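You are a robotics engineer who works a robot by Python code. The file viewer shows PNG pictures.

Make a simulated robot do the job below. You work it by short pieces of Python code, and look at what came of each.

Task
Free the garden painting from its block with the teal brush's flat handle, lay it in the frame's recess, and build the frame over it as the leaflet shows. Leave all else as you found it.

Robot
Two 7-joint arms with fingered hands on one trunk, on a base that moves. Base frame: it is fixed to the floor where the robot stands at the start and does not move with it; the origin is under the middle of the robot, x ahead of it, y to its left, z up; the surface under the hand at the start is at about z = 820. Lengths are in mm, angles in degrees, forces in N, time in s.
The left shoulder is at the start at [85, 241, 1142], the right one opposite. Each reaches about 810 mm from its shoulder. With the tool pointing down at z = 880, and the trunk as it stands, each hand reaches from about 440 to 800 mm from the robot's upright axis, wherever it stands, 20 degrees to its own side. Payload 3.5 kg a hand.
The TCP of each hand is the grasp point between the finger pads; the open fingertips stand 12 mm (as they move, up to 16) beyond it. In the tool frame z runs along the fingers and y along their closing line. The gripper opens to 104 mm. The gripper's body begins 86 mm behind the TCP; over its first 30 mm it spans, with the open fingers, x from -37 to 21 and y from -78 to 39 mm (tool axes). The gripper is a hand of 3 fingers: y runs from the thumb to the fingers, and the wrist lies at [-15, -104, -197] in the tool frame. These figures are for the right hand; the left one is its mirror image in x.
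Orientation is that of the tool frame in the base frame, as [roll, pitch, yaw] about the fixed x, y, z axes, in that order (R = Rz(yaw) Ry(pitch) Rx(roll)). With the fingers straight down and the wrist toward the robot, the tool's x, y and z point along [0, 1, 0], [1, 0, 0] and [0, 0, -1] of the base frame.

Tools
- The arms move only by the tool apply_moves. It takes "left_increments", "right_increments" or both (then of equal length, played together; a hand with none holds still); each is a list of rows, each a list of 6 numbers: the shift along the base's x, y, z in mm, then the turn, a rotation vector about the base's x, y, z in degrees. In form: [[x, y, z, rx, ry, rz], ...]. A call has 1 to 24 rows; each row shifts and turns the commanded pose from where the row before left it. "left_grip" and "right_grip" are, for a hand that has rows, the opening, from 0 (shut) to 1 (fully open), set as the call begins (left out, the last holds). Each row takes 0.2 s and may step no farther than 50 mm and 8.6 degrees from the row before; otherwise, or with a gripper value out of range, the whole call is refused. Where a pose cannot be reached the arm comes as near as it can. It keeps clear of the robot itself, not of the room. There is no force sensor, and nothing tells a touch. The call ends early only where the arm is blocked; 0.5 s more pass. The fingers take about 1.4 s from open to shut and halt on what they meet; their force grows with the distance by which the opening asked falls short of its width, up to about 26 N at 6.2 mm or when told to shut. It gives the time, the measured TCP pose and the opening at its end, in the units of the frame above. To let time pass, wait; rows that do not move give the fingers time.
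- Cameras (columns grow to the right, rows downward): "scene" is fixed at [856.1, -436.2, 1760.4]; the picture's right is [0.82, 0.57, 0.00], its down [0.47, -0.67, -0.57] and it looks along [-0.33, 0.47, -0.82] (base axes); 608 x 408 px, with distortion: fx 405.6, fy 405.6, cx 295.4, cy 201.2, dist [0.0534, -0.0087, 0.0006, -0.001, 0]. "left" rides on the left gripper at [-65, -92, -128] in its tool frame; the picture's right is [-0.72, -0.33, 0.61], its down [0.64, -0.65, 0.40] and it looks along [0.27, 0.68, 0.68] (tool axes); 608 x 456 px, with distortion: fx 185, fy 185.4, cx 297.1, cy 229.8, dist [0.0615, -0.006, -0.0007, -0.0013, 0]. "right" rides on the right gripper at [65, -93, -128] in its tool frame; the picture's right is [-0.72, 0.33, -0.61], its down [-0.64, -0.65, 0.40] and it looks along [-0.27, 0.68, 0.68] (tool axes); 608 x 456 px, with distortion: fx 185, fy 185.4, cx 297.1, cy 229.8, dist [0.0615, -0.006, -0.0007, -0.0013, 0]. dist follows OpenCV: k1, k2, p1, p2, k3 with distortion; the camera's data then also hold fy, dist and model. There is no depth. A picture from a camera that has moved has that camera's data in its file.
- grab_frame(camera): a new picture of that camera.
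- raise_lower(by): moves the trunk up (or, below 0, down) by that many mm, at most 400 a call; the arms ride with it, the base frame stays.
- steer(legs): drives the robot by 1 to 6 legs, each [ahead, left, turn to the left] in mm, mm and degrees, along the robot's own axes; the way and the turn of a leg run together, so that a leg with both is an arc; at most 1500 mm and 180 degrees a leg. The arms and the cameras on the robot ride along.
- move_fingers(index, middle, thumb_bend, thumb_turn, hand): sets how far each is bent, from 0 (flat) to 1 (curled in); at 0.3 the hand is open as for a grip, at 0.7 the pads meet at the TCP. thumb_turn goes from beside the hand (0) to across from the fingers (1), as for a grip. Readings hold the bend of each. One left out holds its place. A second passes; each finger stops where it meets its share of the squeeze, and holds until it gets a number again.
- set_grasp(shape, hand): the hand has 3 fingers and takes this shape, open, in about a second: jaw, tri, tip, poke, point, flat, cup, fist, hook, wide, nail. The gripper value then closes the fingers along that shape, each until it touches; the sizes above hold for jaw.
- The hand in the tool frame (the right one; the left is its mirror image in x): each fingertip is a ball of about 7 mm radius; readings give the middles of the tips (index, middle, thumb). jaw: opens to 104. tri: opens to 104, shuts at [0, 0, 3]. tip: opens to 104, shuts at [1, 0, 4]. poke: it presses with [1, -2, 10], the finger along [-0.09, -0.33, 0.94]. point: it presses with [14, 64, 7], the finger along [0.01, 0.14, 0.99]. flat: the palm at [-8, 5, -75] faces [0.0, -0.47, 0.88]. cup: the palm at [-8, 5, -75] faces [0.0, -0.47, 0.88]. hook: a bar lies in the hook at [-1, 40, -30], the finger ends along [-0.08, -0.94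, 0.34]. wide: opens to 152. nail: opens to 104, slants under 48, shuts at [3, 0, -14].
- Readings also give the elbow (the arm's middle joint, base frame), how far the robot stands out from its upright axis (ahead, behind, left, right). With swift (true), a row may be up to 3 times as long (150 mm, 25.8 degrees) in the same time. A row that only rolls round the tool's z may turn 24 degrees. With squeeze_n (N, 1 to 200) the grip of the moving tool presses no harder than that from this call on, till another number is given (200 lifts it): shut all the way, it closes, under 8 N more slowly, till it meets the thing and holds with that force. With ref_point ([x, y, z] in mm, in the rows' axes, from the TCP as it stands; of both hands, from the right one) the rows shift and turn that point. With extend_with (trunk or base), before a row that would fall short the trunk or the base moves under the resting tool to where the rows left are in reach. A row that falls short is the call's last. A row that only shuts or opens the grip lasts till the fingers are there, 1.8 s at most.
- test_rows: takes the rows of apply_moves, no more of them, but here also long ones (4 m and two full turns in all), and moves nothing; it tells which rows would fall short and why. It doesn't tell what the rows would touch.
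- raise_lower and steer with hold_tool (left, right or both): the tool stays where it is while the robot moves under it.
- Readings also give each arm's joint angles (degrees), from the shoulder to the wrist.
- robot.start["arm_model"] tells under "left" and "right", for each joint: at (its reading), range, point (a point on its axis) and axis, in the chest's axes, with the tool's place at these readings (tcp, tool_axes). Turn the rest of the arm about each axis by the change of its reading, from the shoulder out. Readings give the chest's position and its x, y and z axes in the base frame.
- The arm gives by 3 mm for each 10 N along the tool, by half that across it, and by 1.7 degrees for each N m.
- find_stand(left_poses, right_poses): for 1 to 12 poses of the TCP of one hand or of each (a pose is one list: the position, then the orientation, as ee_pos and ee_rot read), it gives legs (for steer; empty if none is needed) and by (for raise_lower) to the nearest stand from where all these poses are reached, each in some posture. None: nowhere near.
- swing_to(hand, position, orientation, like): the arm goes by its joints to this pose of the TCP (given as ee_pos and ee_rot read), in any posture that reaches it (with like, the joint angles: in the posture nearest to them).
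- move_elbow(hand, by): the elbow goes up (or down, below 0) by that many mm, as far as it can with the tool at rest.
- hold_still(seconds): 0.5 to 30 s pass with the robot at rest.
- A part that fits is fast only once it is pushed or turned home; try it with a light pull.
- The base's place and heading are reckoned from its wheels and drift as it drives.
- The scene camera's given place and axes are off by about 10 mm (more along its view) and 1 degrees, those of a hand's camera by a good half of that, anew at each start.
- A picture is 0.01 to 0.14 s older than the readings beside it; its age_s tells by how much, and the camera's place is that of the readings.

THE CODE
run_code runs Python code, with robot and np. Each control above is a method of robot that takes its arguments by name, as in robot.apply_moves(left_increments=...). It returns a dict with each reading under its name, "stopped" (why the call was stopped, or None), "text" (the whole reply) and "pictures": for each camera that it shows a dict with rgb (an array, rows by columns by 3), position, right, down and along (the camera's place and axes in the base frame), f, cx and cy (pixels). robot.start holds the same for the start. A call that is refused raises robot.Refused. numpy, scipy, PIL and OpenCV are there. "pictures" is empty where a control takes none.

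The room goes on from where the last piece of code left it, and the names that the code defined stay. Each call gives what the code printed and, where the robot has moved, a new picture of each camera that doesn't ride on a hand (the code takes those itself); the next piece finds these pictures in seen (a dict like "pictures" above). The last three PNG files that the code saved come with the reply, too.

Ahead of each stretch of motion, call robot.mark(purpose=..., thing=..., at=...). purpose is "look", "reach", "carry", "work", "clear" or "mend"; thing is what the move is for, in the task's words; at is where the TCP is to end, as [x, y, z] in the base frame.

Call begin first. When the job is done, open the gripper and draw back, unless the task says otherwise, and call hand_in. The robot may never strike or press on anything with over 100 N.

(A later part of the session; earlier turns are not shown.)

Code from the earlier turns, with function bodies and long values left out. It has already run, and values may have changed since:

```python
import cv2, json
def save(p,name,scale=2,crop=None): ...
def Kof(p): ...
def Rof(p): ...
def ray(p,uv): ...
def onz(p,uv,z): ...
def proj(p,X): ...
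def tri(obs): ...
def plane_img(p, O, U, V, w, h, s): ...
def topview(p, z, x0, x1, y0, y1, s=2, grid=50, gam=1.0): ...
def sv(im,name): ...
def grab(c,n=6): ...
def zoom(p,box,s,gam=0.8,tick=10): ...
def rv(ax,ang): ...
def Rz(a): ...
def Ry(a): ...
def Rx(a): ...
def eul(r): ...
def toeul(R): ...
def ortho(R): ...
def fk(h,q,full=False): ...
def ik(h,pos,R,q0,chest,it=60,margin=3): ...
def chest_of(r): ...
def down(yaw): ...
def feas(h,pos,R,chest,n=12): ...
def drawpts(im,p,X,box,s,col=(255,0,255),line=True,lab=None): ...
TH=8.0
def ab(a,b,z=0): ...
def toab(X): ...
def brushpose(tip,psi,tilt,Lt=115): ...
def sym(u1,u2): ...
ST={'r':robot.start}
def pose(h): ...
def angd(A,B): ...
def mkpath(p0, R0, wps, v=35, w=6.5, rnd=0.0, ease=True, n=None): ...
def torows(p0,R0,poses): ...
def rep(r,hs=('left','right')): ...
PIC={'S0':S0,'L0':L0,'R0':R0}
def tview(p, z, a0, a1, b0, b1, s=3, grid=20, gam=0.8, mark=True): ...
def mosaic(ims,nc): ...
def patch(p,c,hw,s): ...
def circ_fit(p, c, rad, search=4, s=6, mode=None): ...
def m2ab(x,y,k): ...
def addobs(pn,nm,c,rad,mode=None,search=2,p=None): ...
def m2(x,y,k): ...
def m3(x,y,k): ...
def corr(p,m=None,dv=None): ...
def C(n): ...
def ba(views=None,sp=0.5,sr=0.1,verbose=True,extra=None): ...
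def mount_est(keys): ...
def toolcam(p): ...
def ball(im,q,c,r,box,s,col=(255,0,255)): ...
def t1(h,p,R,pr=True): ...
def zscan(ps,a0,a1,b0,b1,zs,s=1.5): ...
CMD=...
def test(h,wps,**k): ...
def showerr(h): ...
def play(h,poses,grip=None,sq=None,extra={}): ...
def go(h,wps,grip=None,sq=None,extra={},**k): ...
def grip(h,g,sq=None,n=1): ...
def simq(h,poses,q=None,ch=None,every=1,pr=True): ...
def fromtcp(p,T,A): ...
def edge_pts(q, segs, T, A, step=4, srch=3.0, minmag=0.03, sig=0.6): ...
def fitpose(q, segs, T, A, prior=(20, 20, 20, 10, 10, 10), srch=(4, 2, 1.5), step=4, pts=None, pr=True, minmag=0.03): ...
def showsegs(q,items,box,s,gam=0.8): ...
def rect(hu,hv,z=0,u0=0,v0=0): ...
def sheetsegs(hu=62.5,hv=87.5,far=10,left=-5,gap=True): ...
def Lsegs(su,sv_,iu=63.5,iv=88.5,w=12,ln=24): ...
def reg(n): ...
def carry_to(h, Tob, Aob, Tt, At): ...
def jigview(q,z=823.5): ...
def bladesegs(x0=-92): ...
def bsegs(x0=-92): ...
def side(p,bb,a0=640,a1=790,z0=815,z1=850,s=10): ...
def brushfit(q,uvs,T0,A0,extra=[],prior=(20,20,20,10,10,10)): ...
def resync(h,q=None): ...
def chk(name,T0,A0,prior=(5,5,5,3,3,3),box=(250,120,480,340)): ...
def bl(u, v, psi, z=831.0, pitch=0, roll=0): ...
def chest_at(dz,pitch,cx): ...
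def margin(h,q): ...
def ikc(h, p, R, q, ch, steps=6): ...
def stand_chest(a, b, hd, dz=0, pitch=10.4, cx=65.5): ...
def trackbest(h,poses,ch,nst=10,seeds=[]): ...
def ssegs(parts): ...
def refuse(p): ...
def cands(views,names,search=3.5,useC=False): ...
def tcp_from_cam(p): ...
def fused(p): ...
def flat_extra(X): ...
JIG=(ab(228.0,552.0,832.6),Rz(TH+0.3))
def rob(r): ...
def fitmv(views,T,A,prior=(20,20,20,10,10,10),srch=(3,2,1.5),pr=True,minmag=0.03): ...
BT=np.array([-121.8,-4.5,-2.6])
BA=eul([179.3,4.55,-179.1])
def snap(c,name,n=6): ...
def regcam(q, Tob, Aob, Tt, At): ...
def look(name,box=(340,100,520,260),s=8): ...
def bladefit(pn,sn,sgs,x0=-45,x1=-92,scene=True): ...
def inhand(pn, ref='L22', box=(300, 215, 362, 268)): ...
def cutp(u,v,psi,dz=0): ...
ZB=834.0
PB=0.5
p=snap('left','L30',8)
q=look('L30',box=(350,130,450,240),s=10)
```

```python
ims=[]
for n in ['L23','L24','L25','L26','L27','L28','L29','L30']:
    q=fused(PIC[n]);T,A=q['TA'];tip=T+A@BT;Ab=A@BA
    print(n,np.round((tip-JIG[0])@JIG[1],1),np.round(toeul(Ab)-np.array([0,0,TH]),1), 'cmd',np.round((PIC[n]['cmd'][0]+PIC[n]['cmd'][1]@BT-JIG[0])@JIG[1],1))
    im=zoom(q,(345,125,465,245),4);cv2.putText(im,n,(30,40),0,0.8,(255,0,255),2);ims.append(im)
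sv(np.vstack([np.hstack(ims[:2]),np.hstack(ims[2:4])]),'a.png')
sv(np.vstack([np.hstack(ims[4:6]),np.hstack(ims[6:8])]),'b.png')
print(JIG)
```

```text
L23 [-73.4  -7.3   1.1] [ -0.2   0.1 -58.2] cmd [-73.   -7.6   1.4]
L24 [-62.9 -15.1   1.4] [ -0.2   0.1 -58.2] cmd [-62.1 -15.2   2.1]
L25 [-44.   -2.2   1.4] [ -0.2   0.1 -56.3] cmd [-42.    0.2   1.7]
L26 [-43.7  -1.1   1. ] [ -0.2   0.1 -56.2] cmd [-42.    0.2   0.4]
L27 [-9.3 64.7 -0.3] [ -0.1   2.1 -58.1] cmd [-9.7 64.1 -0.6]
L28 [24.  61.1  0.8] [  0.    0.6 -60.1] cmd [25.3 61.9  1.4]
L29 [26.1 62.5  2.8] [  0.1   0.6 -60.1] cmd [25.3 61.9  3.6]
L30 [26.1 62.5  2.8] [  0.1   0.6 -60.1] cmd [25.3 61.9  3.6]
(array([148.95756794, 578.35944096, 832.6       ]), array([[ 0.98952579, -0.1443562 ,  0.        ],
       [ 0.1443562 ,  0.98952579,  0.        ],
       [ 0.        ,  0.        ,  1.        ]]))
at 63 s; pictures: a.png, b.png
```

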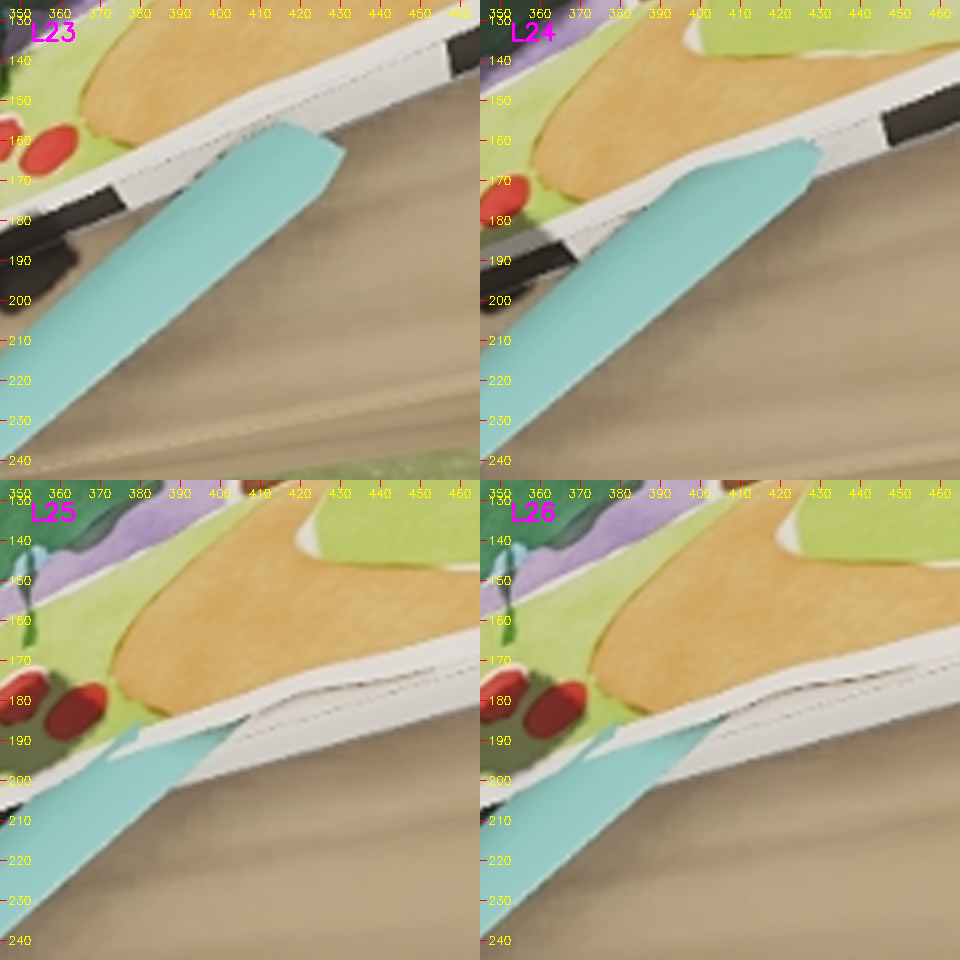

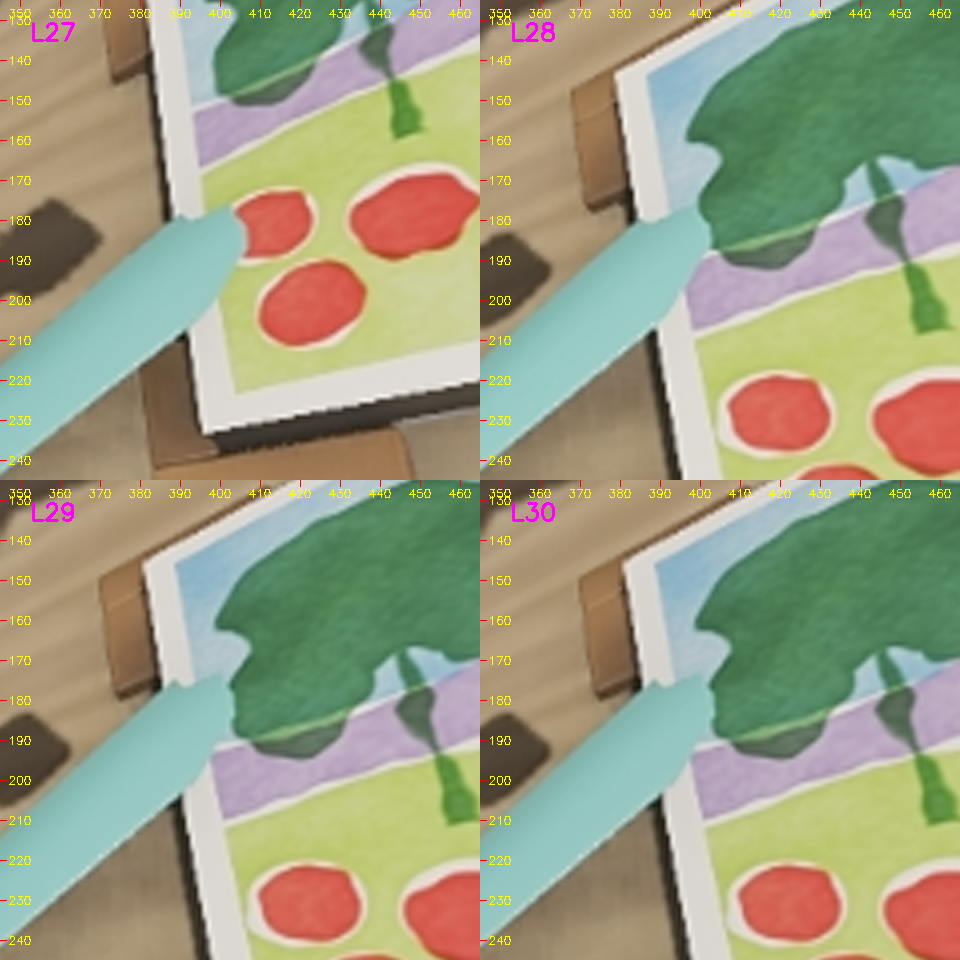

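```python
ZB=833.8
w1=[cutp(33,61,-60),cutp(45,58,-63),cutp(46,56,-120),cutp(46,-10,-120)]
w2=[cutp(46,-90,-120)]
w3=[bl(48,-78,-126,ZB-0.6,5),bl(50,-76,-160,ZB-0.8,9.5),bl(50,-75,-200,ZB-0.8,9.5),bl(50,-74,-224,ZB-0.6,5),cutp(48,-70,-238)]
w4=[cutp(-45,-66,-240),cutp(-50,-55,-245),cutp(-55,-20,-262),cutp(-56,-20,-274)]
P=mkpath(*CMD['left'],w1+w2+w3+w4,v=12,w=4.5)
print(len(P))
out=simq('left',P)
```

```text
72
0 [199. 720. 843.] [  38  124 -111   91   72   23   47] 0.0 elb [  80.  501. 1265.]
1 [209. 720. 842.] [  37  123 -109   90   72   23   48] 0.001 elb [  84.  502. 1264.]
2 [221. 719. 842.] [  35  122 -107   89   69   24   49] 0.0 elb [  91.  503. 1262.]
3 [230. 719. 842.] [  33  121 -106   87   66   27   51] 0.0 elb [ 100.  506. 1259.]
4 [239. 718. 842.] [  31  119 -105   85   62   30   52] 0.0 elb [ 107.  507. 1255.]
5 [248. 718. 842.] [  29  118 -103   82   59   33   53] 0.0 elb [ 114.  509. 1250.]
6 [258. 717. 842.] [  27  117 -102   80   56   37   54] 0.0 elb [ 120.  511. 1245.]
7 [267. 717. 842.] [  26  115 -100   77   52   40   55] 0.0 elb [ 125.  513. 1240.]
8 [276. 716. 842.] [ 24 114 -98  74  49  43  55] 0.0 elb [ 131.  515. 1233.]
9 [285. 715. 842.] [ 23 112 -96  70  46  46  56] 0.0 elb [ 136.  517. 1226.]
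10 [294. 715. 842.] [ 22 111 -94  67  42  49  56] 0.0 elb [ 141.  519. 1218.]
11 [303. 714. 842.] [ 21 109 -92  63  39  52  57] 0.0 elb [ 145.  521. 1210.]
12 [312. 714. 842.] [ 20 107 -89  58  35  56  57] 0.0 elb [ 150.  522. 1200.]
13 [321. 713. 842.] [ 18 104 -86  54  31  59  58] 0.0 elb [ 154.  524. 1189.]
14 [331. 712. 842.] [ 17 102 -83  48  26  63  59] 0.0 elb [ 159.  525. 1175.]
15 [337. 708. 842.] [ 17 101 -80  46  23  65  59] 0.0 elb [ 161.  525. 1170.]
16 [337. 697. 842.] [ 17 104 -81  53  24  61  57] 0.0 elb [ 159.  524. 1185.]
17 [337. 685. 842.] [ 18 106 -81  59  25  58  55] 0.0 elb [ 156.  522. 1198.]
18 [337. 673. 842.] [ 19 108 -82  64  26  55  54] 0.0 elb [ 153.  520. 1209.]
19 [337. 661. 842.] [ 19 110 -82  69  27  53  53] 0.0 elb [ 151.  518. 1219.]
20 [337. 649. 842.] [ 20 112 -82  73  27  50  52] 0.0 elb [ 148.  516. 1227.]
21 [337. 637. 842.] [ 20 114 -82  78  28  48  51] 0.0 elb [ 146.  513. 1235.]
22 [337. 625. 842.] [ 21 115 -82  81  29  45  50] 0.0 elb [ 143.  511. 1242.]
23 [337. 614. 842.] [ 21 116 -82  85  29  43  49] 0.0 elb [ 140.  509. 1248.]
24 [337. 602. 842.] [ 22 117 -82  89  30  41  48] 0.0 elb [ 138.  507. 1254.]
25 [337. 590. 842.] [ 23 119 -82  92  30  38  47] 0.0 elb [ 135.  505. 1259.]
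26 [337. 578. 842.] [ 24 120 -82  96  31  36  46] 0.0 elb [ 132.  504. 1263.]
27 [337. 566. 842.] [ 24 121 -82  99  31  34  45] 0.0 elb [ 129.  502. 1267.]
28 [344. 568. 847.] [ 25 121 -81  98  30  34  43] 0.001 elb [ 128.  502. 1269.]
29 [351. 568. 851.] [ 25 121 -80  98  28  35  41] 0.001 elb [ 128.  501. 1269.]
30 [356. 561. 852.] [ 24 120 -78  98  25  36  40] 0.0 elb [ 132.  502. 1268.]
31 [361. 553. 854.] [ 23 120 -76  97  23  38  39] 0.0 elb [ 136.  502. 1267.]
32 [367. 546. 855.] [ 22 120 -74  97  20  40  38] 0.0 elb [ 140.  502. 1265.]
33 [372. 539. 856.] [ 21 119 -72  96  18  41  38] 0.0 elb [ 144.  503. 1264.]
34 [378. 532. 857.] [ 19 119 -69  96  15  43  37] 0.0 elb [ 148.  503. 1262.]
35 [383. 524. 858.] [ 18 118 -67  95  13  44  37] 0.0 elb [ 152.  503. 1260.]
36 [388. 517. 860.] [ 17 117 -64  94  10  46  36] 0.0 elb [ 156.  504. 1258.]
37 [390. 509. 860.] [ 16 117 -62  94   7  48  35] 0.0 elb [ 160.  504. 1257.]
38 [390. 500. 860.] [ 14 117 -60  94   5  49  35] 0.0 elb [ 163.  504. 1256.]
39 [390. 491. 860.] [ 13 116 -58  94   2  51  34] 0.0 elb [ 166.  504. 1254.]
40 [390. 482. 860.] [ 12 116 -55  94  -1  53  33] 0.0 elb [ 170.  504. 1253.]
41 [390. 473. 860.] [ 11 116 -53  95  -3  54  33] 0.0 elb [ 174.  504. 1251.]
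42 [389. 464. 860.] [  9 115 -50  95  -6  56  32] 0.0 elb [ 177.  504. 1249.]
43 [389. 455. 860.] [  8 115 -47  95  -9  57  32] 0.0 elb [ 181.  503. 1247.]
44 [389. 446. 860.] [  6 114 -44  95 -12  59  32] 0.0 elb [ 185.  503. 1245.]
45 [389. 437. 860.] [  5 114 -41  96 -14  60  31] 0.0 elb [ 189.  503. 1243.]
46 [386. 429. 859.] [  3 113 -38  97 -17  61  31] 0.0 elb [ 193.  503. 1241.]
47 [381. 422. 857.] [  1 113 -35  97 -20  63  31] 0.0 elb [ 198.  502. 1240.]
48 [376. 414. 856.] [ -2 113 -32  99 -23  64  31] 0.0 elb [ 203.  501. 1239.]
49 [372. 406. 854.] [ -4 113 -29 100 -26  65  31] 0.0 elb [ 208.  500. 1238.]
50 [367. 399. 852.] [ -7 113 -25 101 -29  66  31] 0.0 elb [ 213.  498. 1237.]
51 [362. 392. 850.] [-10 114 -22 102 -31  66  31] 0.0 elb [ 219.  496. 1236.]
52 [354. 387. 848.] [-12 114 -20 104 -34  67  31] 0.0 elb [ 225.  493. 1238.]
53 [347. 383. 845.] [-15 115 -17 106 -36  67  31] 0.0 elb [ 232.  490. 1239.]
54 [339. 378. 842.] [-18 116 -15 108 -38  67  31] 0.0 elb [ 239.  486. 1241.]
55 [328. 378. 842.] [-15 117 -18 110 -39  66  31] 0.0 elb [ 235.  486. 1245.]
56 [316. 378. 842.] [-12 117 -22 112 -40  64  31] 0.0 elb [ 229.  487. 1250.]
57 [305. 378. 842.] [-10 118 -26 115 -40  63  30] 0.0 elb [ 224.  487. 1255.]
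58 [293. 378. 842.] [ -7 119 -29 117 -40  61  29] 0.0 elb [ 220.  486. 1261.]
59 [281. 379. 842.] [ -6 120 -33 119 -40  59  28] 0.0 elb [ 215.  485. 1266.]
60 [269. 379. 842.] [ -4 121 -36 121 -41  58  27] 0.0 elb [ 212.  484. 1271.]
61 [257. 379. 842.] [ -2 122 -39 123 -41  56  26] 0.0 elb [ 208.  483. 1276.]
62 [245. 379. 842.] [ -1 123 -42 125 -41  55  25] 0.0 elb [ 205.  481. 1281.]
63 [234. 383. 842.] [ -1 124 -44 126 -43  54  23] 0.0 elb [ 203.  479. 1285.]
64 [223. 388. 842.] [ -1 125 -45 128 -45  54  21] 0.0 elb [ 203.  477. 1289.]
65 [213. 395. 842.] [ -1 125 -46 129 -48  53  18] 0.0 elb [ 204.  475. 1292.]
66 [203. 401. 842.] [ -1 126 -48 130 -51  53  16] 0.0 elb [ 205.  472. 1296.]
67 [193. 407. 842.] [ -2 127 -49 131 -54  52  14] 0.0 elb [ 206.  470. 1300.]
68 [184. 411. 842.] [ -2 128 -50 133 -58  51  13] 0.0 elb [ 208.  467. 1303.]
69 [174. 411. 842.] [ -4 129 -50 136 -62  49  13] 0.0 elb [ 212.  463. 1306.]
70 [165. 411. 842.] [ -5 130 -50 138 -66  47  14] 0.0 elb [ 216.  460. 1308.]
71 [161. 411. 842.] [ -6 131 -51 139 -69  46  14] 0.0 elb [ 218.  459. 1309.]
at 63 s; pictures: none, as the robot has not moved
```

```python
robot.mark(purpose='work',thing='garden painting',at=[float(x) for x in w1[-1][0]])
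r=go('left',w1,v=11,w=4.5,rnd=0.6)
q=look('L31',box=(350,110,470,240),s=7)
save(PIC['L31'],'l.png',2)
```

```text
t 67.9 stopped None base [-1.9, -2.5, 0.1] chest [65.5, 0.3, 1145.2]
  left [241.4, 686.6, 843.4] [179.4, -5.0, 68.8] w 15.5 q [19.7, 112.4, -82.1, 74.2, 27.2, 49.9, 51.6] elb [74.6, 531.1, 1229.3]
  ab [334.6 646.3 843.4] err [-2.4  0.3  1.4] [ 0.06  0.18 -0.14]
blade uv [[370.57, 203.78], [329.31, 239.66]] tip (block axes) [43.5 -9.6  3.1]
at 68 s; pictures: scene, a.png, l.png
```

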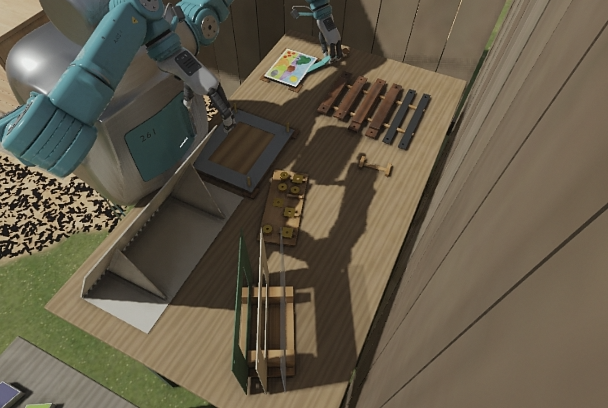

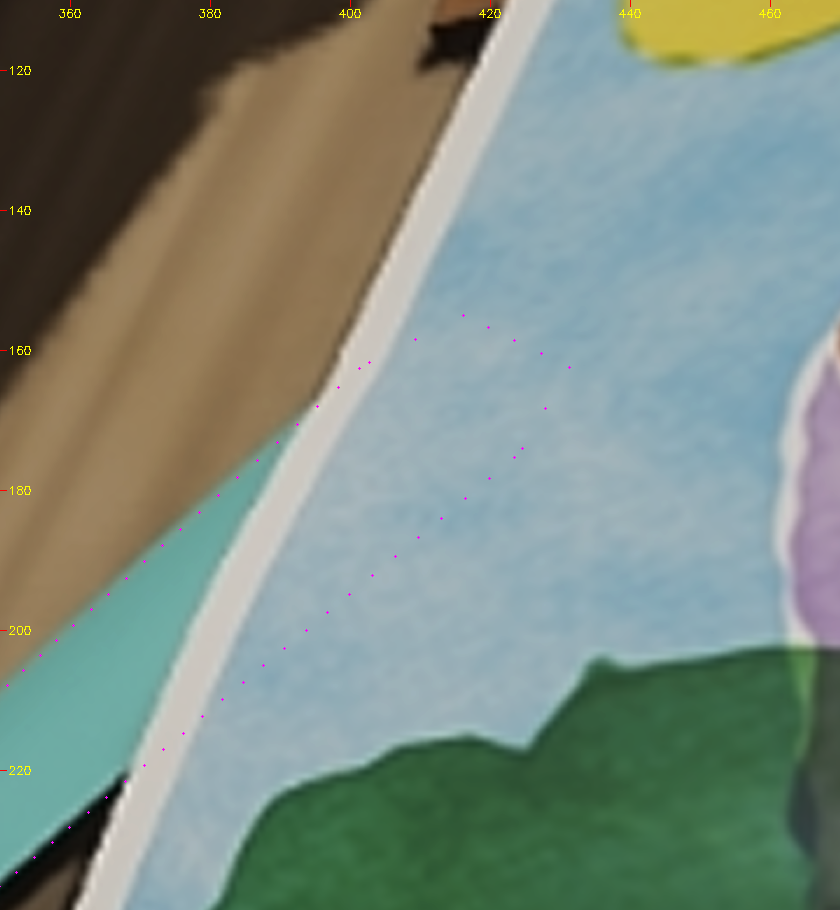

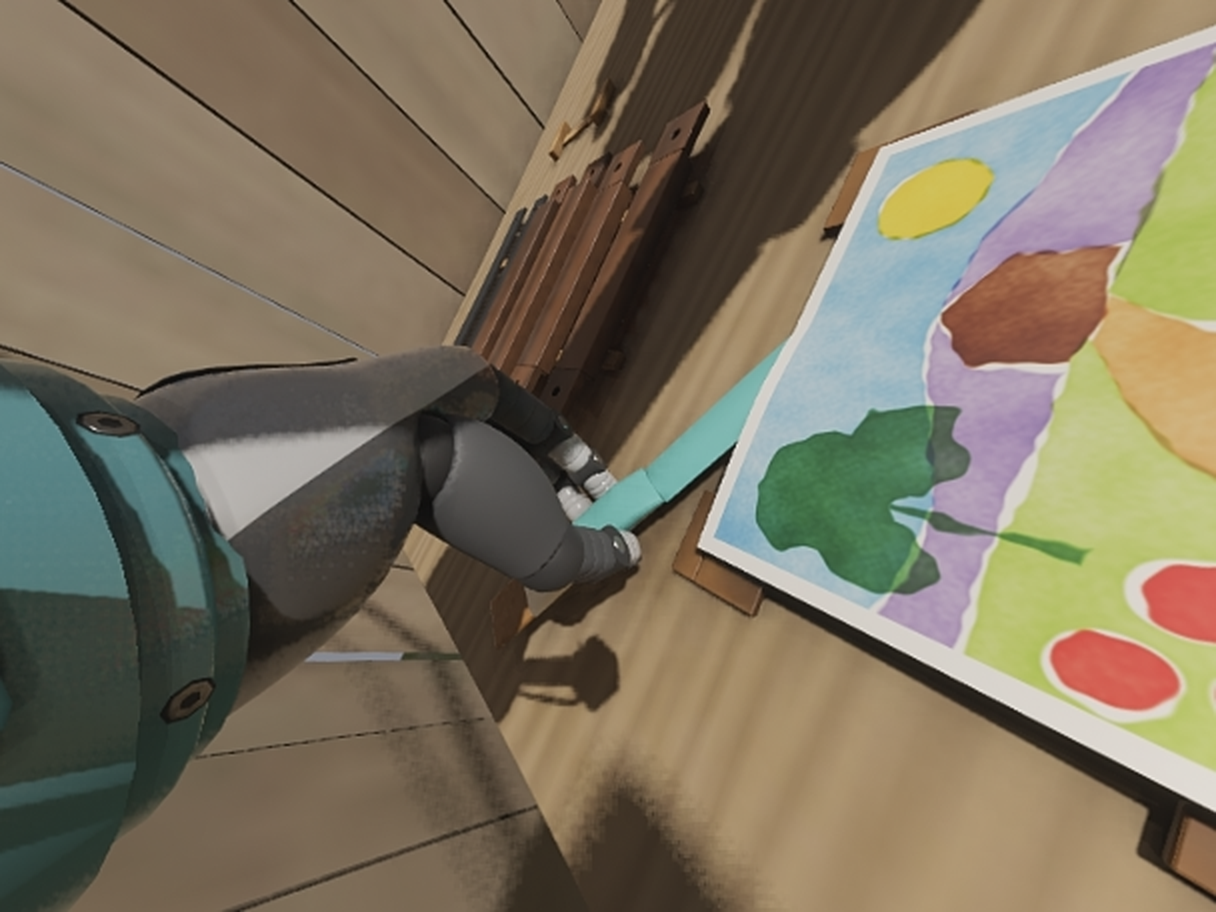

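```python
w2=[cutp(47.5,-80,-120,-0.5)]
robot.mark(purpose='work',thing='garden painting',at=[float(x) for x in w2[-1][0]])
r=go('left',w2,v=11,w=4.5)
q=look('L32',box=(350,110,470,240),s=7)
save(PIC['L32'],'l.png',2)
sv(tview(q,841.7,330,520,360,640,3.5,20),'t.png')
```

```text
t 69.9 stopped None base [-1.9, -2.5, 0.1] chest [65.3, 0.3, 1145.2]
  left [254.2, 617.2, 840.5] [179.4, -5.0, 68.8] w 15.0 q [23.5, 119.4, -81.9, 95.6, 30.5, 35.7, 45.9] elb [62.7, 515.0, 1264.1]
  ab [337.6 575.8 840.5] err [-0.8 -0.3 -1. ] [ 0.06  0.18 -0.14]
blade uv [[370.3, 203.5], [329.01, 239.23]] tip (block axes) [ 46.3 -79.9   0.6]
at 70 s; pictures: scene, a.png, l.png, t.png
```

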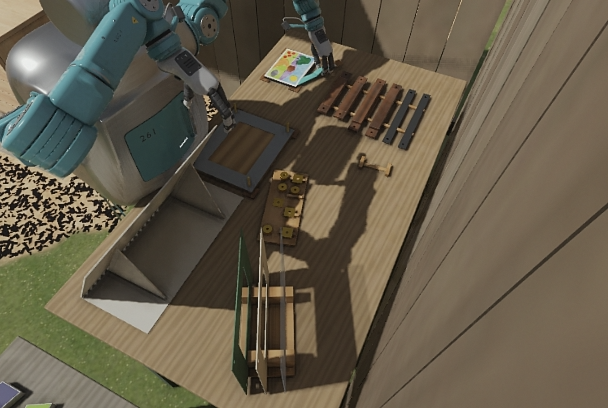

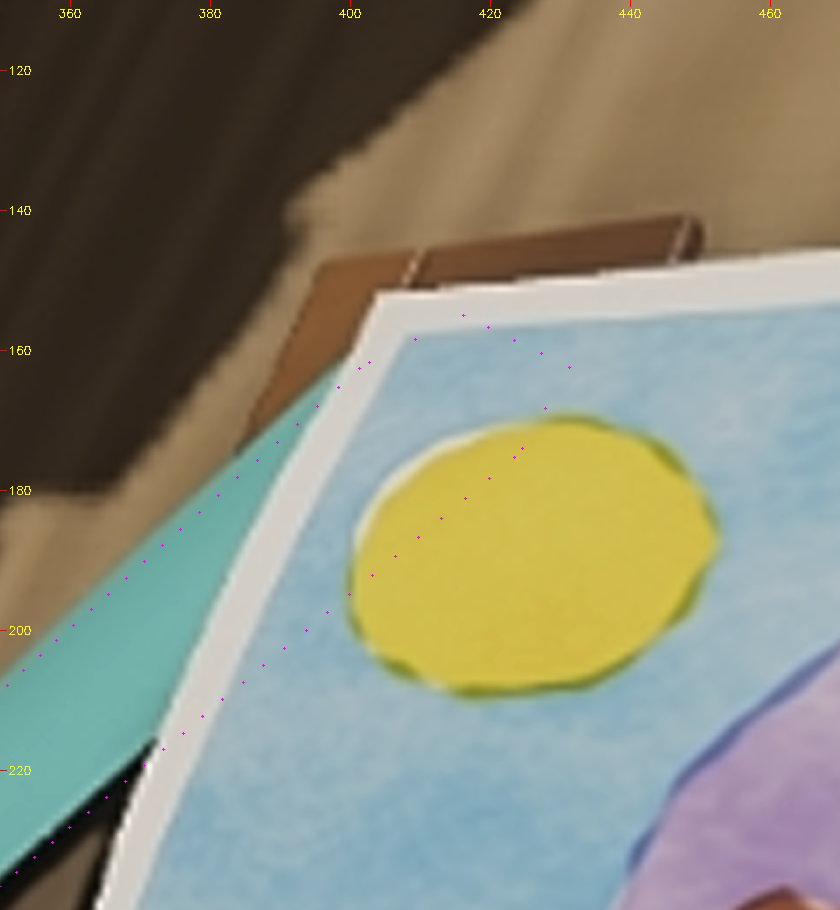

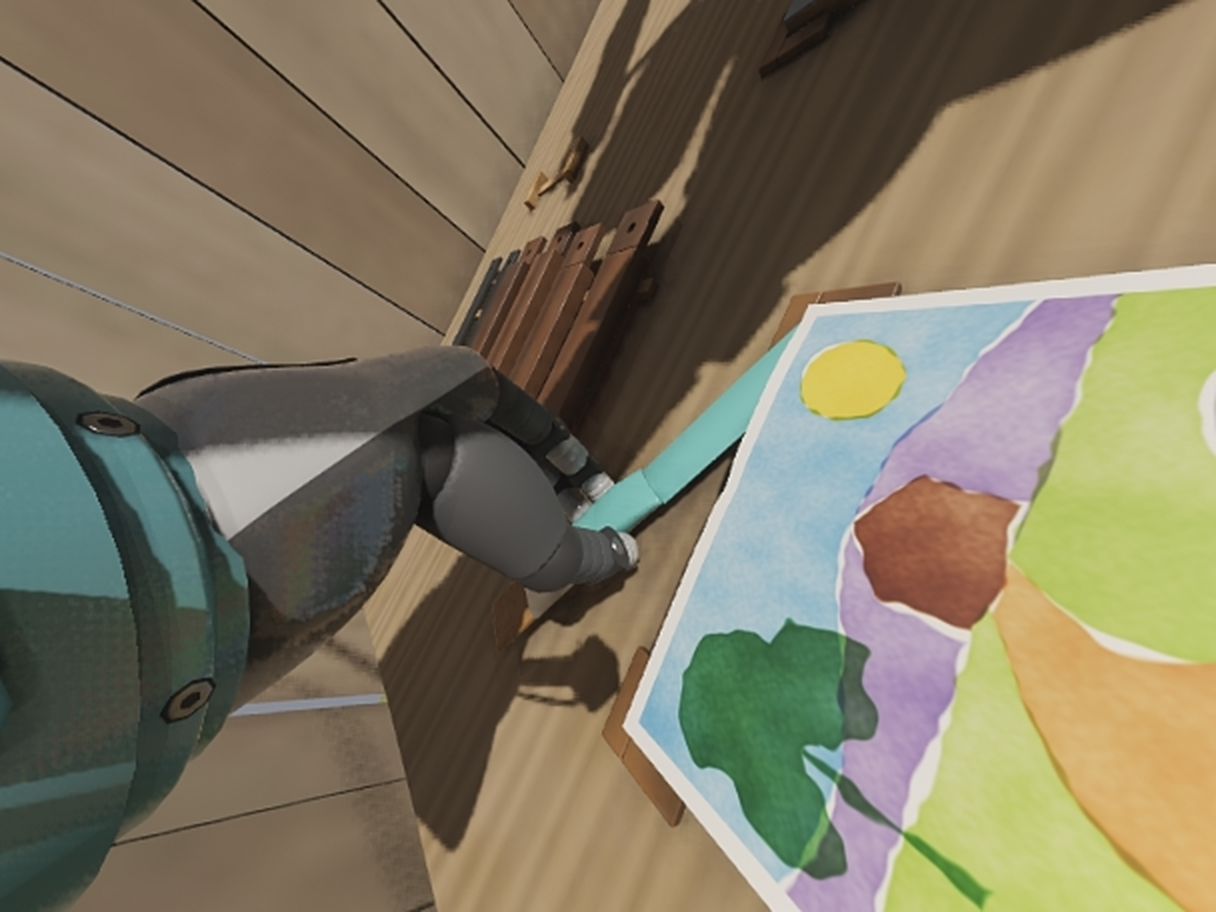

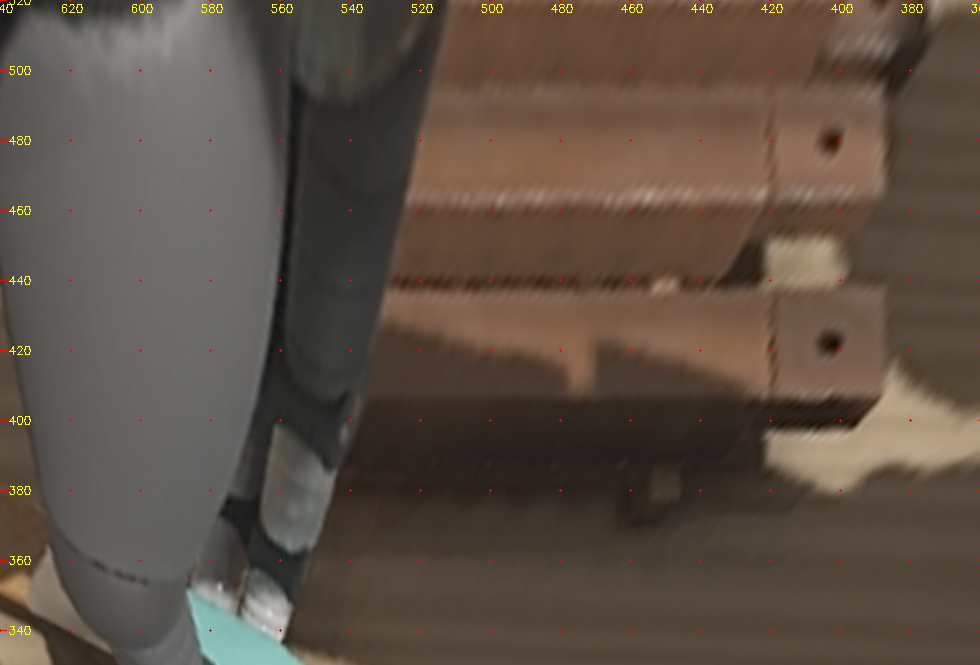

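```python
w3=[bl(47.5,-78,-125,833.0,4.5),bl(48,-75,-155,832.8,8.5),bl(48,-74,-200,832.8,8.5),bl(48,-72,-224,833.0,4.5),cutp(45,-69,-238,-0.4),cutp(30,-68,-238,-0.4)]
robot.mark(purpose='work',thing='garden painting',at=[float(x) for x in w3[-1][0]])
r=go('left',w3,v=13,w=5.5,rnd=0.5)
q=look('L33',box=(350,110,470,240),s=7)
save(PIC['L33'],'l.png',2)
```

```text
t 75.8 stopped None base [-1.9, -2.5, 0.1] chest [65.4, 0.2, 1145.2]
  left [264.4, 420.3, 840.3] [179.4, -5.2, -48.9] w 15.0 q [-12.4, 116.0, -21.1, 111.1, -40.1, 65.0, 31.4] elb [155.0, 515.3, 1245.9]
  ab [320.3 379.4 840.3] err [-0.  -0.1 -1.3] [-0.04 -0.24  0.16]
blade uv [[371.25, 204.43], [330.01, 240.69]] tip (block axes) [ 30.  -68.1  -0.6]
at 76 s; pictures: scene, a.png, l.png
```

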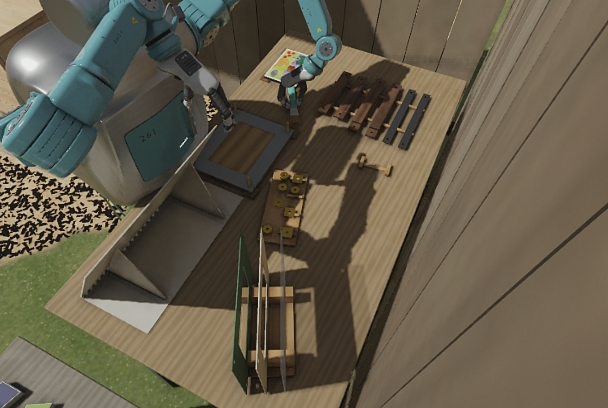

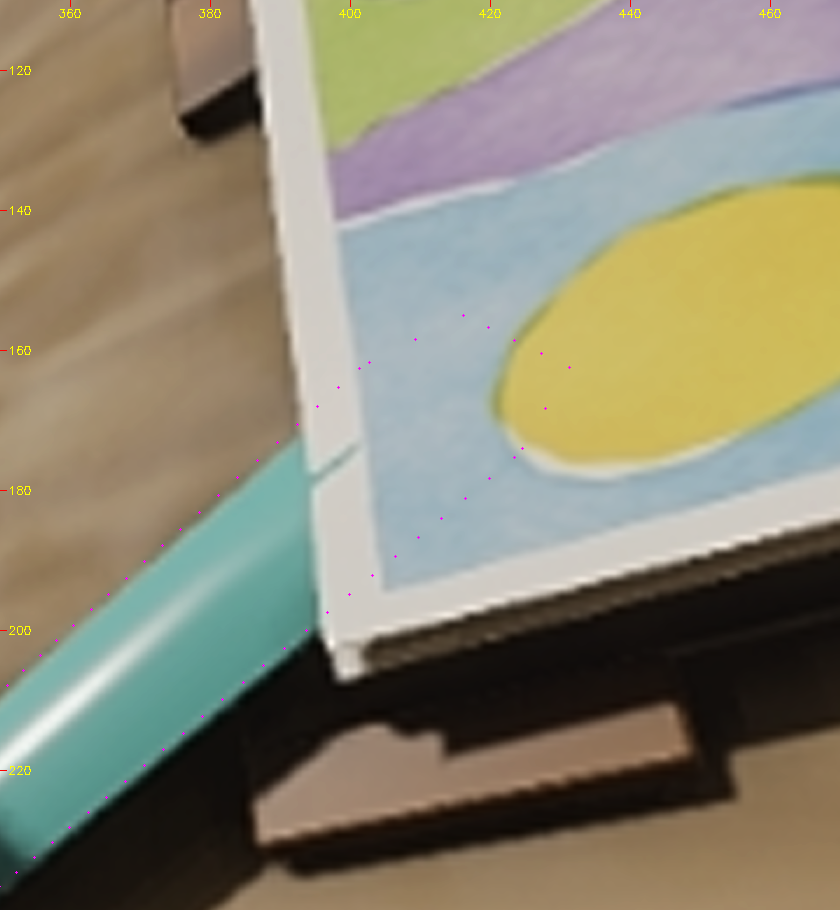

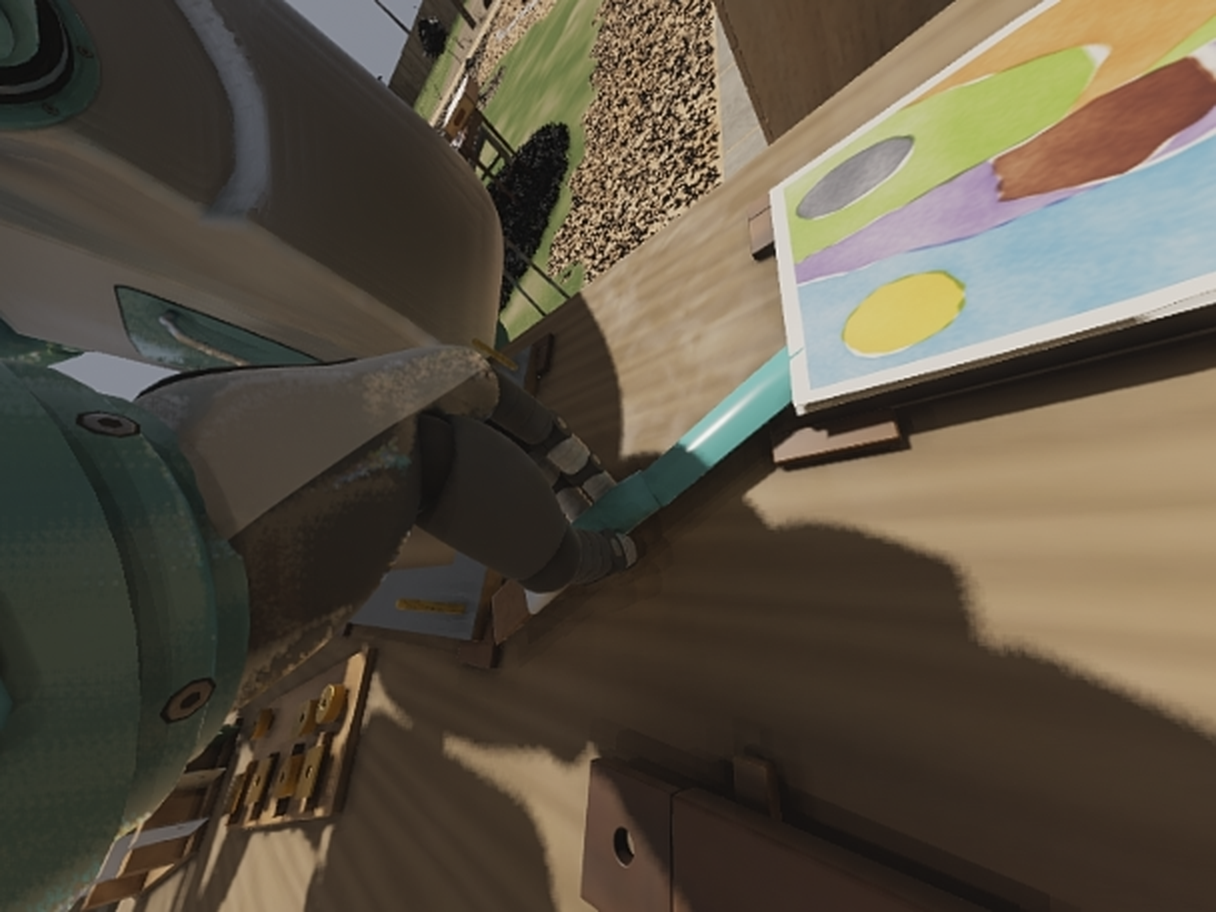

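```python
w4=[cutp(-40,-67,-239,-0.2),cutp(-51,-62,-250,-0.2),cutp(-54,-50,-272,-0.2)]
robot.mark(purpose='work',thing='garden painting',at=[float(x) for x in w4[-1][0]])
test('left',w4+[cutp(-54,-20,-278)],v=11,w=4.5)
r=go('left',w4,v=11,w=4.5,rnd=0.6)
q=look('L34',box=(350,110,470,240),s=7)
save(PIC['L34'],'l.png',2)
sv(tview(q,832.6,140,320,440,680,4,20),'t.png')
```

```text
19 every row is in reach
t 79.4 stopped None base [-1.9, -2.5, 0.1] chest [65.4, 0.2, 1145.2]
  left [113.7, 399.6, 842.5] [179.4, -5.1, -82.9] w 15.4 q [-7.7, 129.3, -44.0, 142.3, -68.6, 46.8, 22.3] elb [158.7, 486.2, 1301.9]
  ab [168.2 379.9 842.5] err [ 0.9 -0.7  0.7] [-0.07 -0.18  0.16]
blade uv [[372.05, 205.15], [330.96, 242.14]] tip (block axes) [-52.9 -50.4   1. ]
at 80 s; pictures: scene, a.png, l.png, t.png
```

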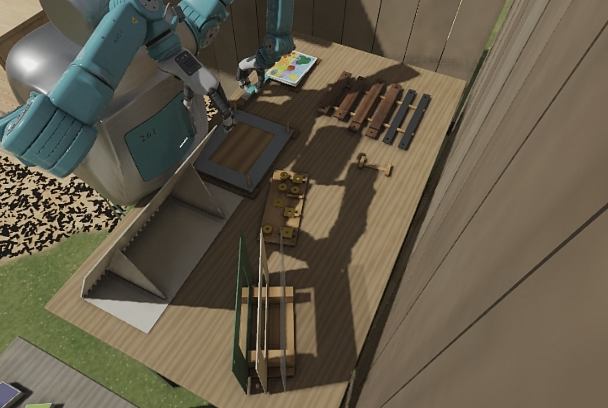

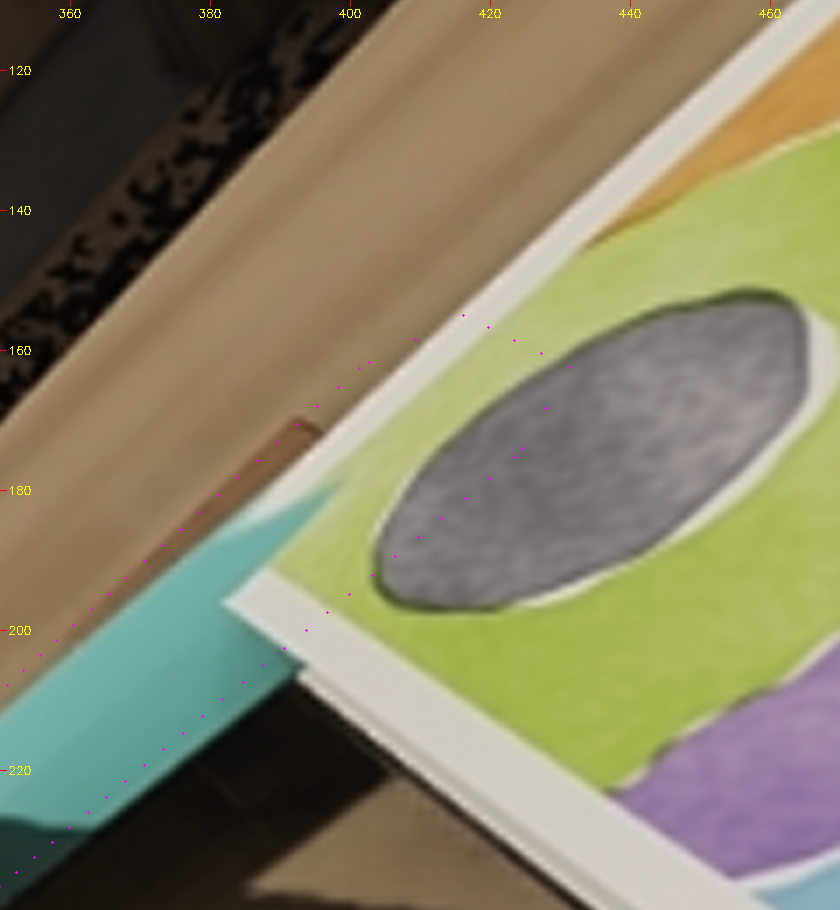

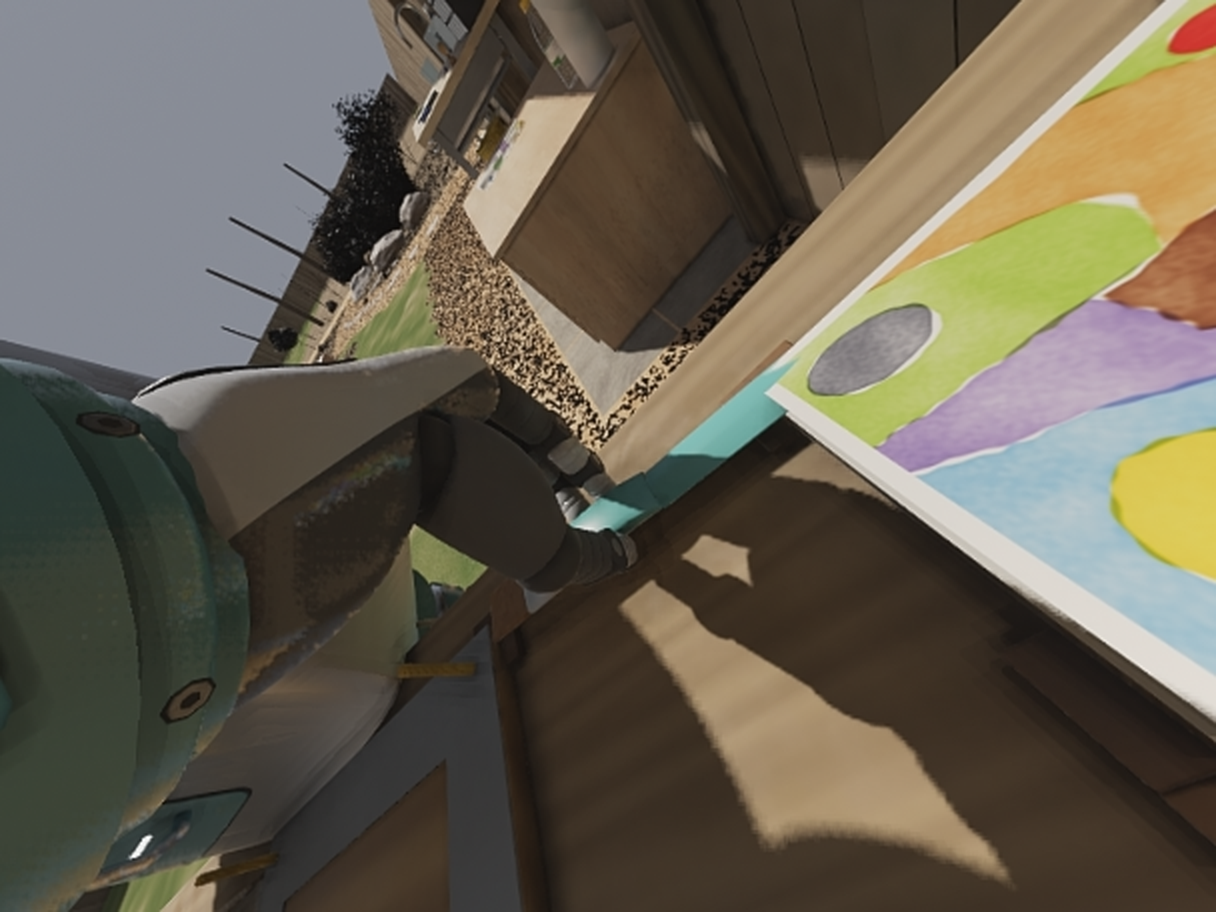

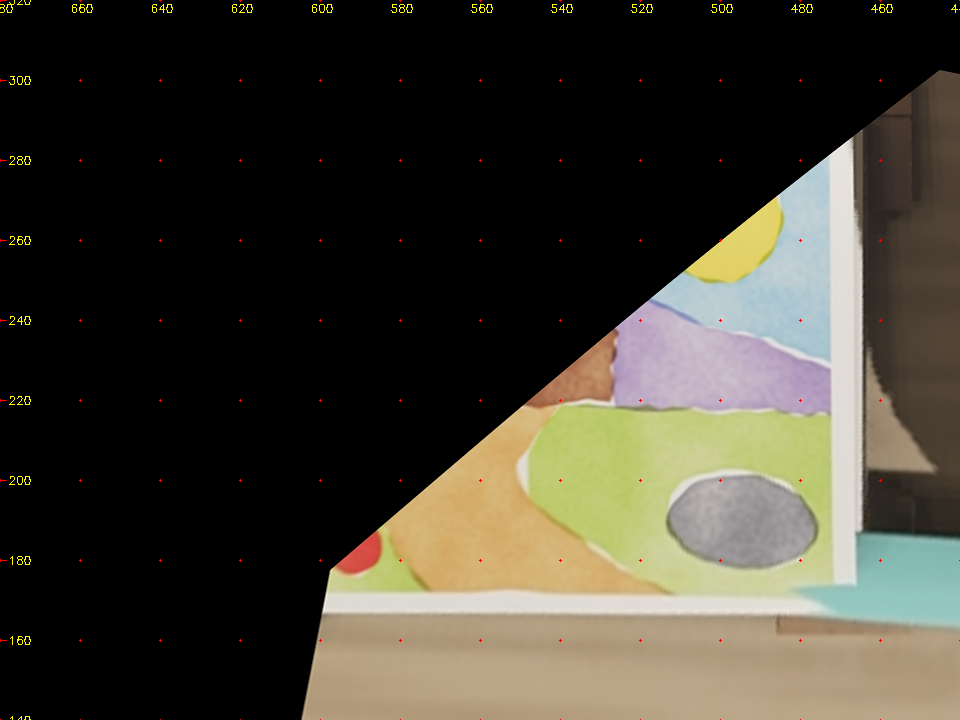

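```python
for psi in (-282,-288,-294,-300):
    w5=[cutp(-51,-50,psi),cutp(-50,-5,psi)]
    test('left',w5,v=11,w=4.5)
    P=mkpath(*CMD['left'],w5,v=11,w=4.5);o=simq('left',P,pr=False);print(psi,np.round(o[len(o)//2][0]),np.round(o[-1][0]),max(e for _,e in o))
print([j['range'] for j in robot.start['arm_model']['left']['joints']] if 'joints' in robot.start['arm_model']['left'] else robot.start['arm_model']['left'])
for n in ['L23','L25','L27','L28','L30','L31','L32','L33','L34']:
    q=fused(PIC[n]);T,A=q['TA']
    Tn,An=fitmv([(q,[((-55,10.9,0),(-92,11,0)),((-55,-10.9,0),(-92,-11,0))],2.5,.3)],T+A@BT,A@BA,prior=(.5,.5,.3,.3,.2,3),pr=False)
    print(n,np.round(proj(q,np.array([[-55,0,0],[-90,0,0]])@An.T+Tn),2).tolist(), np.round(PIC[n]['tips'],1).tolist())
```

```text
8 left hand would fall short: row 2, 3 (row 2: joint 4 at its end (1 is at the shoulder); short by 3.0 mm and 1.0 degrees; another posture of the arm reaches the last pose; with extend_with the robot looks for a place from which the rows are in reach)
-282 [ -7. 129. -49. 141. -75.  49.  15.] [ -5. 131. -54. 140. -77.  46.  12.] 0.09314552500399764
10 left hand would fall short: row 3, 4, 5 (row 3: joint 4 at its end (1 is at the shoulder); short by 10.0 mm and 4.0 degrees; another posture of the arm reaches the last pose; with extend_with the robot looks for a place from which the rows are in reach)
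-288 [ -8. 127. -49. 141. -79.  51.  13.] [ -5. 130. -56. 141. -83.  47.  10.] 0.1337408967062002
11 left hand would fall short: row 3, 4, 5, 6 (row 3: joint 4 at its end (1 is at the shoulder); short by 8.0 mm and 3.0 degrees; the last pose is in reach with the trunk moved by 50.0 mm; with extend_with the robot looks for a place from which the rows are in reach)
-294 [-10. 125. -47. 141. -82.  53.  12.] [ -6. 130. -58. 141. -87.  47.   8.] 0.18218306906519613
12 left hand would fall short: row 3, 4, 5, 6, 7 (row 3: joint 4 at its end (1 is at the shoulder); short by 8.0 mm and 4.0 degrees; the last pose is in reach with the trunk moved by 50.0 mm; with extend_with the robot looks for a place from which the rows are in reach)
-300 [-11. 125. -49. 141. -86.  53.   9.] [ -8. 131. -60. 141. -93.  44.   6.] 0.22109594005925334
{'at': [87.52, 62.81, -24.61, 116.15, 78.4, -115.17, 38.47], 'range': [[-66.0, 170.0], [-23.0, 147.0], [-147.0, 147.0], [2.0, 144.0], [-164.0, 164.0], [-115.0, 115.0], [-172.0, 172.0]], 'point': [[20.0, 173.5, 0.0], [20.0, 240.5, 0.0], [61.3, 321.0, -1.8], [169.5, 503.3, 19.7], [201.2, 473.7, 102.6], [232.7, 367.2, 255.9], [273.2, 367.2, 218.7]], 'axis': [[0.0, -1.0, 0.0], [0.0432, 0.0, 0.9991], [-0.4565, -0.8895, 0.0197], [0.79, -0.4155, -0.4509], [-0.1662, 0.5628, -0.8097], [-0.4193, -0.7835, -0.4585], [-0.7371, -0.001, 0.6758]], 'slides': [False, False, False, False, False, False, False], 'tcp': [371.3, 352.3, 81.0], 'tool_axes': [[-0.0014, 1.0, 0.0], [0.9833, 0.0013, 0.182], [0.182, 0.0003, -0.9833]]}
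L23 [[360.87, 212.7], [329.59, 239.98]] [[-5.6, 13.9, 5.3], [11.6, 14.2, 3.9], [0.2, -18.2, 2.9]]
L25 [[360.35, 212.14], [329.03, 239.23]] [[-6.4, 13.4, 4.8], [11.4, 13.3, 3.6], [-0.5, -17.6, 2.8]]
L27 [[362.03, 213.91], [330.86, 242.03]] [[-5.7, 13.2, 4.5], [10.9, 14.4, 4.9], [0.9, -18.8, 2.4]]
L28 [[361.58, 213.45], [330.34, 241.2]] [[-7.3, 12.3, 3.7], [11.5, 13.8, 4.7], [-1.0, -18.5, 3.3]]
L30 [[361.15, 213.0], [329.9, 240.51]] [[-7.3, 12.3, 3.7], [11.5, 13.8, 4.7], [-1.0, -18.5, 3.3]]
L31 [[360.63, 212.45], [329.33, 239.67]] [[-6.3, 12.8, 4.4], [11.5, 13.8, 4.7], [-1.5, -18.8, 2.9]]
L32 [[360.36, 212.15], [329.03, 239.25]] [[-5.4, 13.3, 4.2], [11.5, 13.8, 4.7], [0.4, -19.3, 3.1]]
L33 [[361.26, 213.11], [329.99, 240.7]] [[-5.7, 12.9, 4.1], [11.5, 13.8, 4.7], [1.2, -19.4, 3.0]]
L34 [[362.08, 213.95], [330.91, 242.1]] [[-5.7, 12.9, 4.1], [11.5, 13.8, 4.7], [0.3, -18.6, 2.8]]
at 80 s; pictures: scene
```

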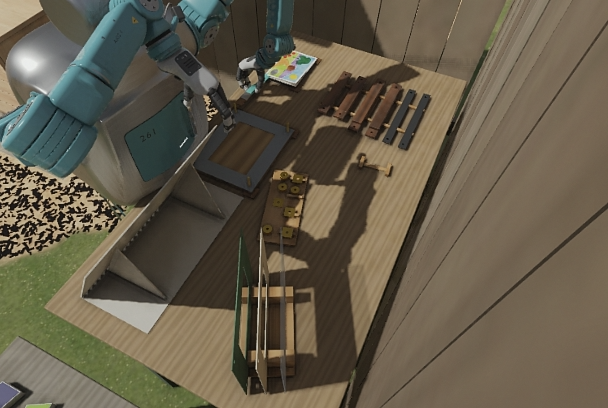

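```python
ims=[]
for n in ['L27','L31','L32','L33']:
    q=fused(PIC[n]);im=tview(q,832.6,150,305,450,660,2.8,20)
    a0,a1,b0,b1,s=150,305,450,660,2.8
    pts=np.array([[(b1-b)*s,(a1-a)*s] for a,b in [(165.5,464.5),(290.5,464.5),(290.5,639.5),(165.5,639.5)]]).astype(np.int32)
    for pt in pts: cv2.drawMarker(im,tuple(int(x) for x in pt),(255,0,255),cv2.MARKER_CROSS,7,1)
    cv2.putText(im,n,(30,40),0,0.8,(255,0,255),2);ims.append(im);print(n,np.round(toab(q['position'])))
sv(np.vstack([np.hstack(ims[:2]),np.hstack(ims[2:4])]),'a.png')
sv(zoom(PIC['L31'],(335,255,608,450),4.4),'b.png')
sv(zoom(PIC['L33'],(380,130,608,240),5.2),'c.png')
```

```text
L27 [111. 603. 964.]
L31 [211. 634. 966.]
L32 [214. 564. 963.]
L33 [367. 495. 962.]
at 80 s; pictures: a.png, b.png, c.png
```

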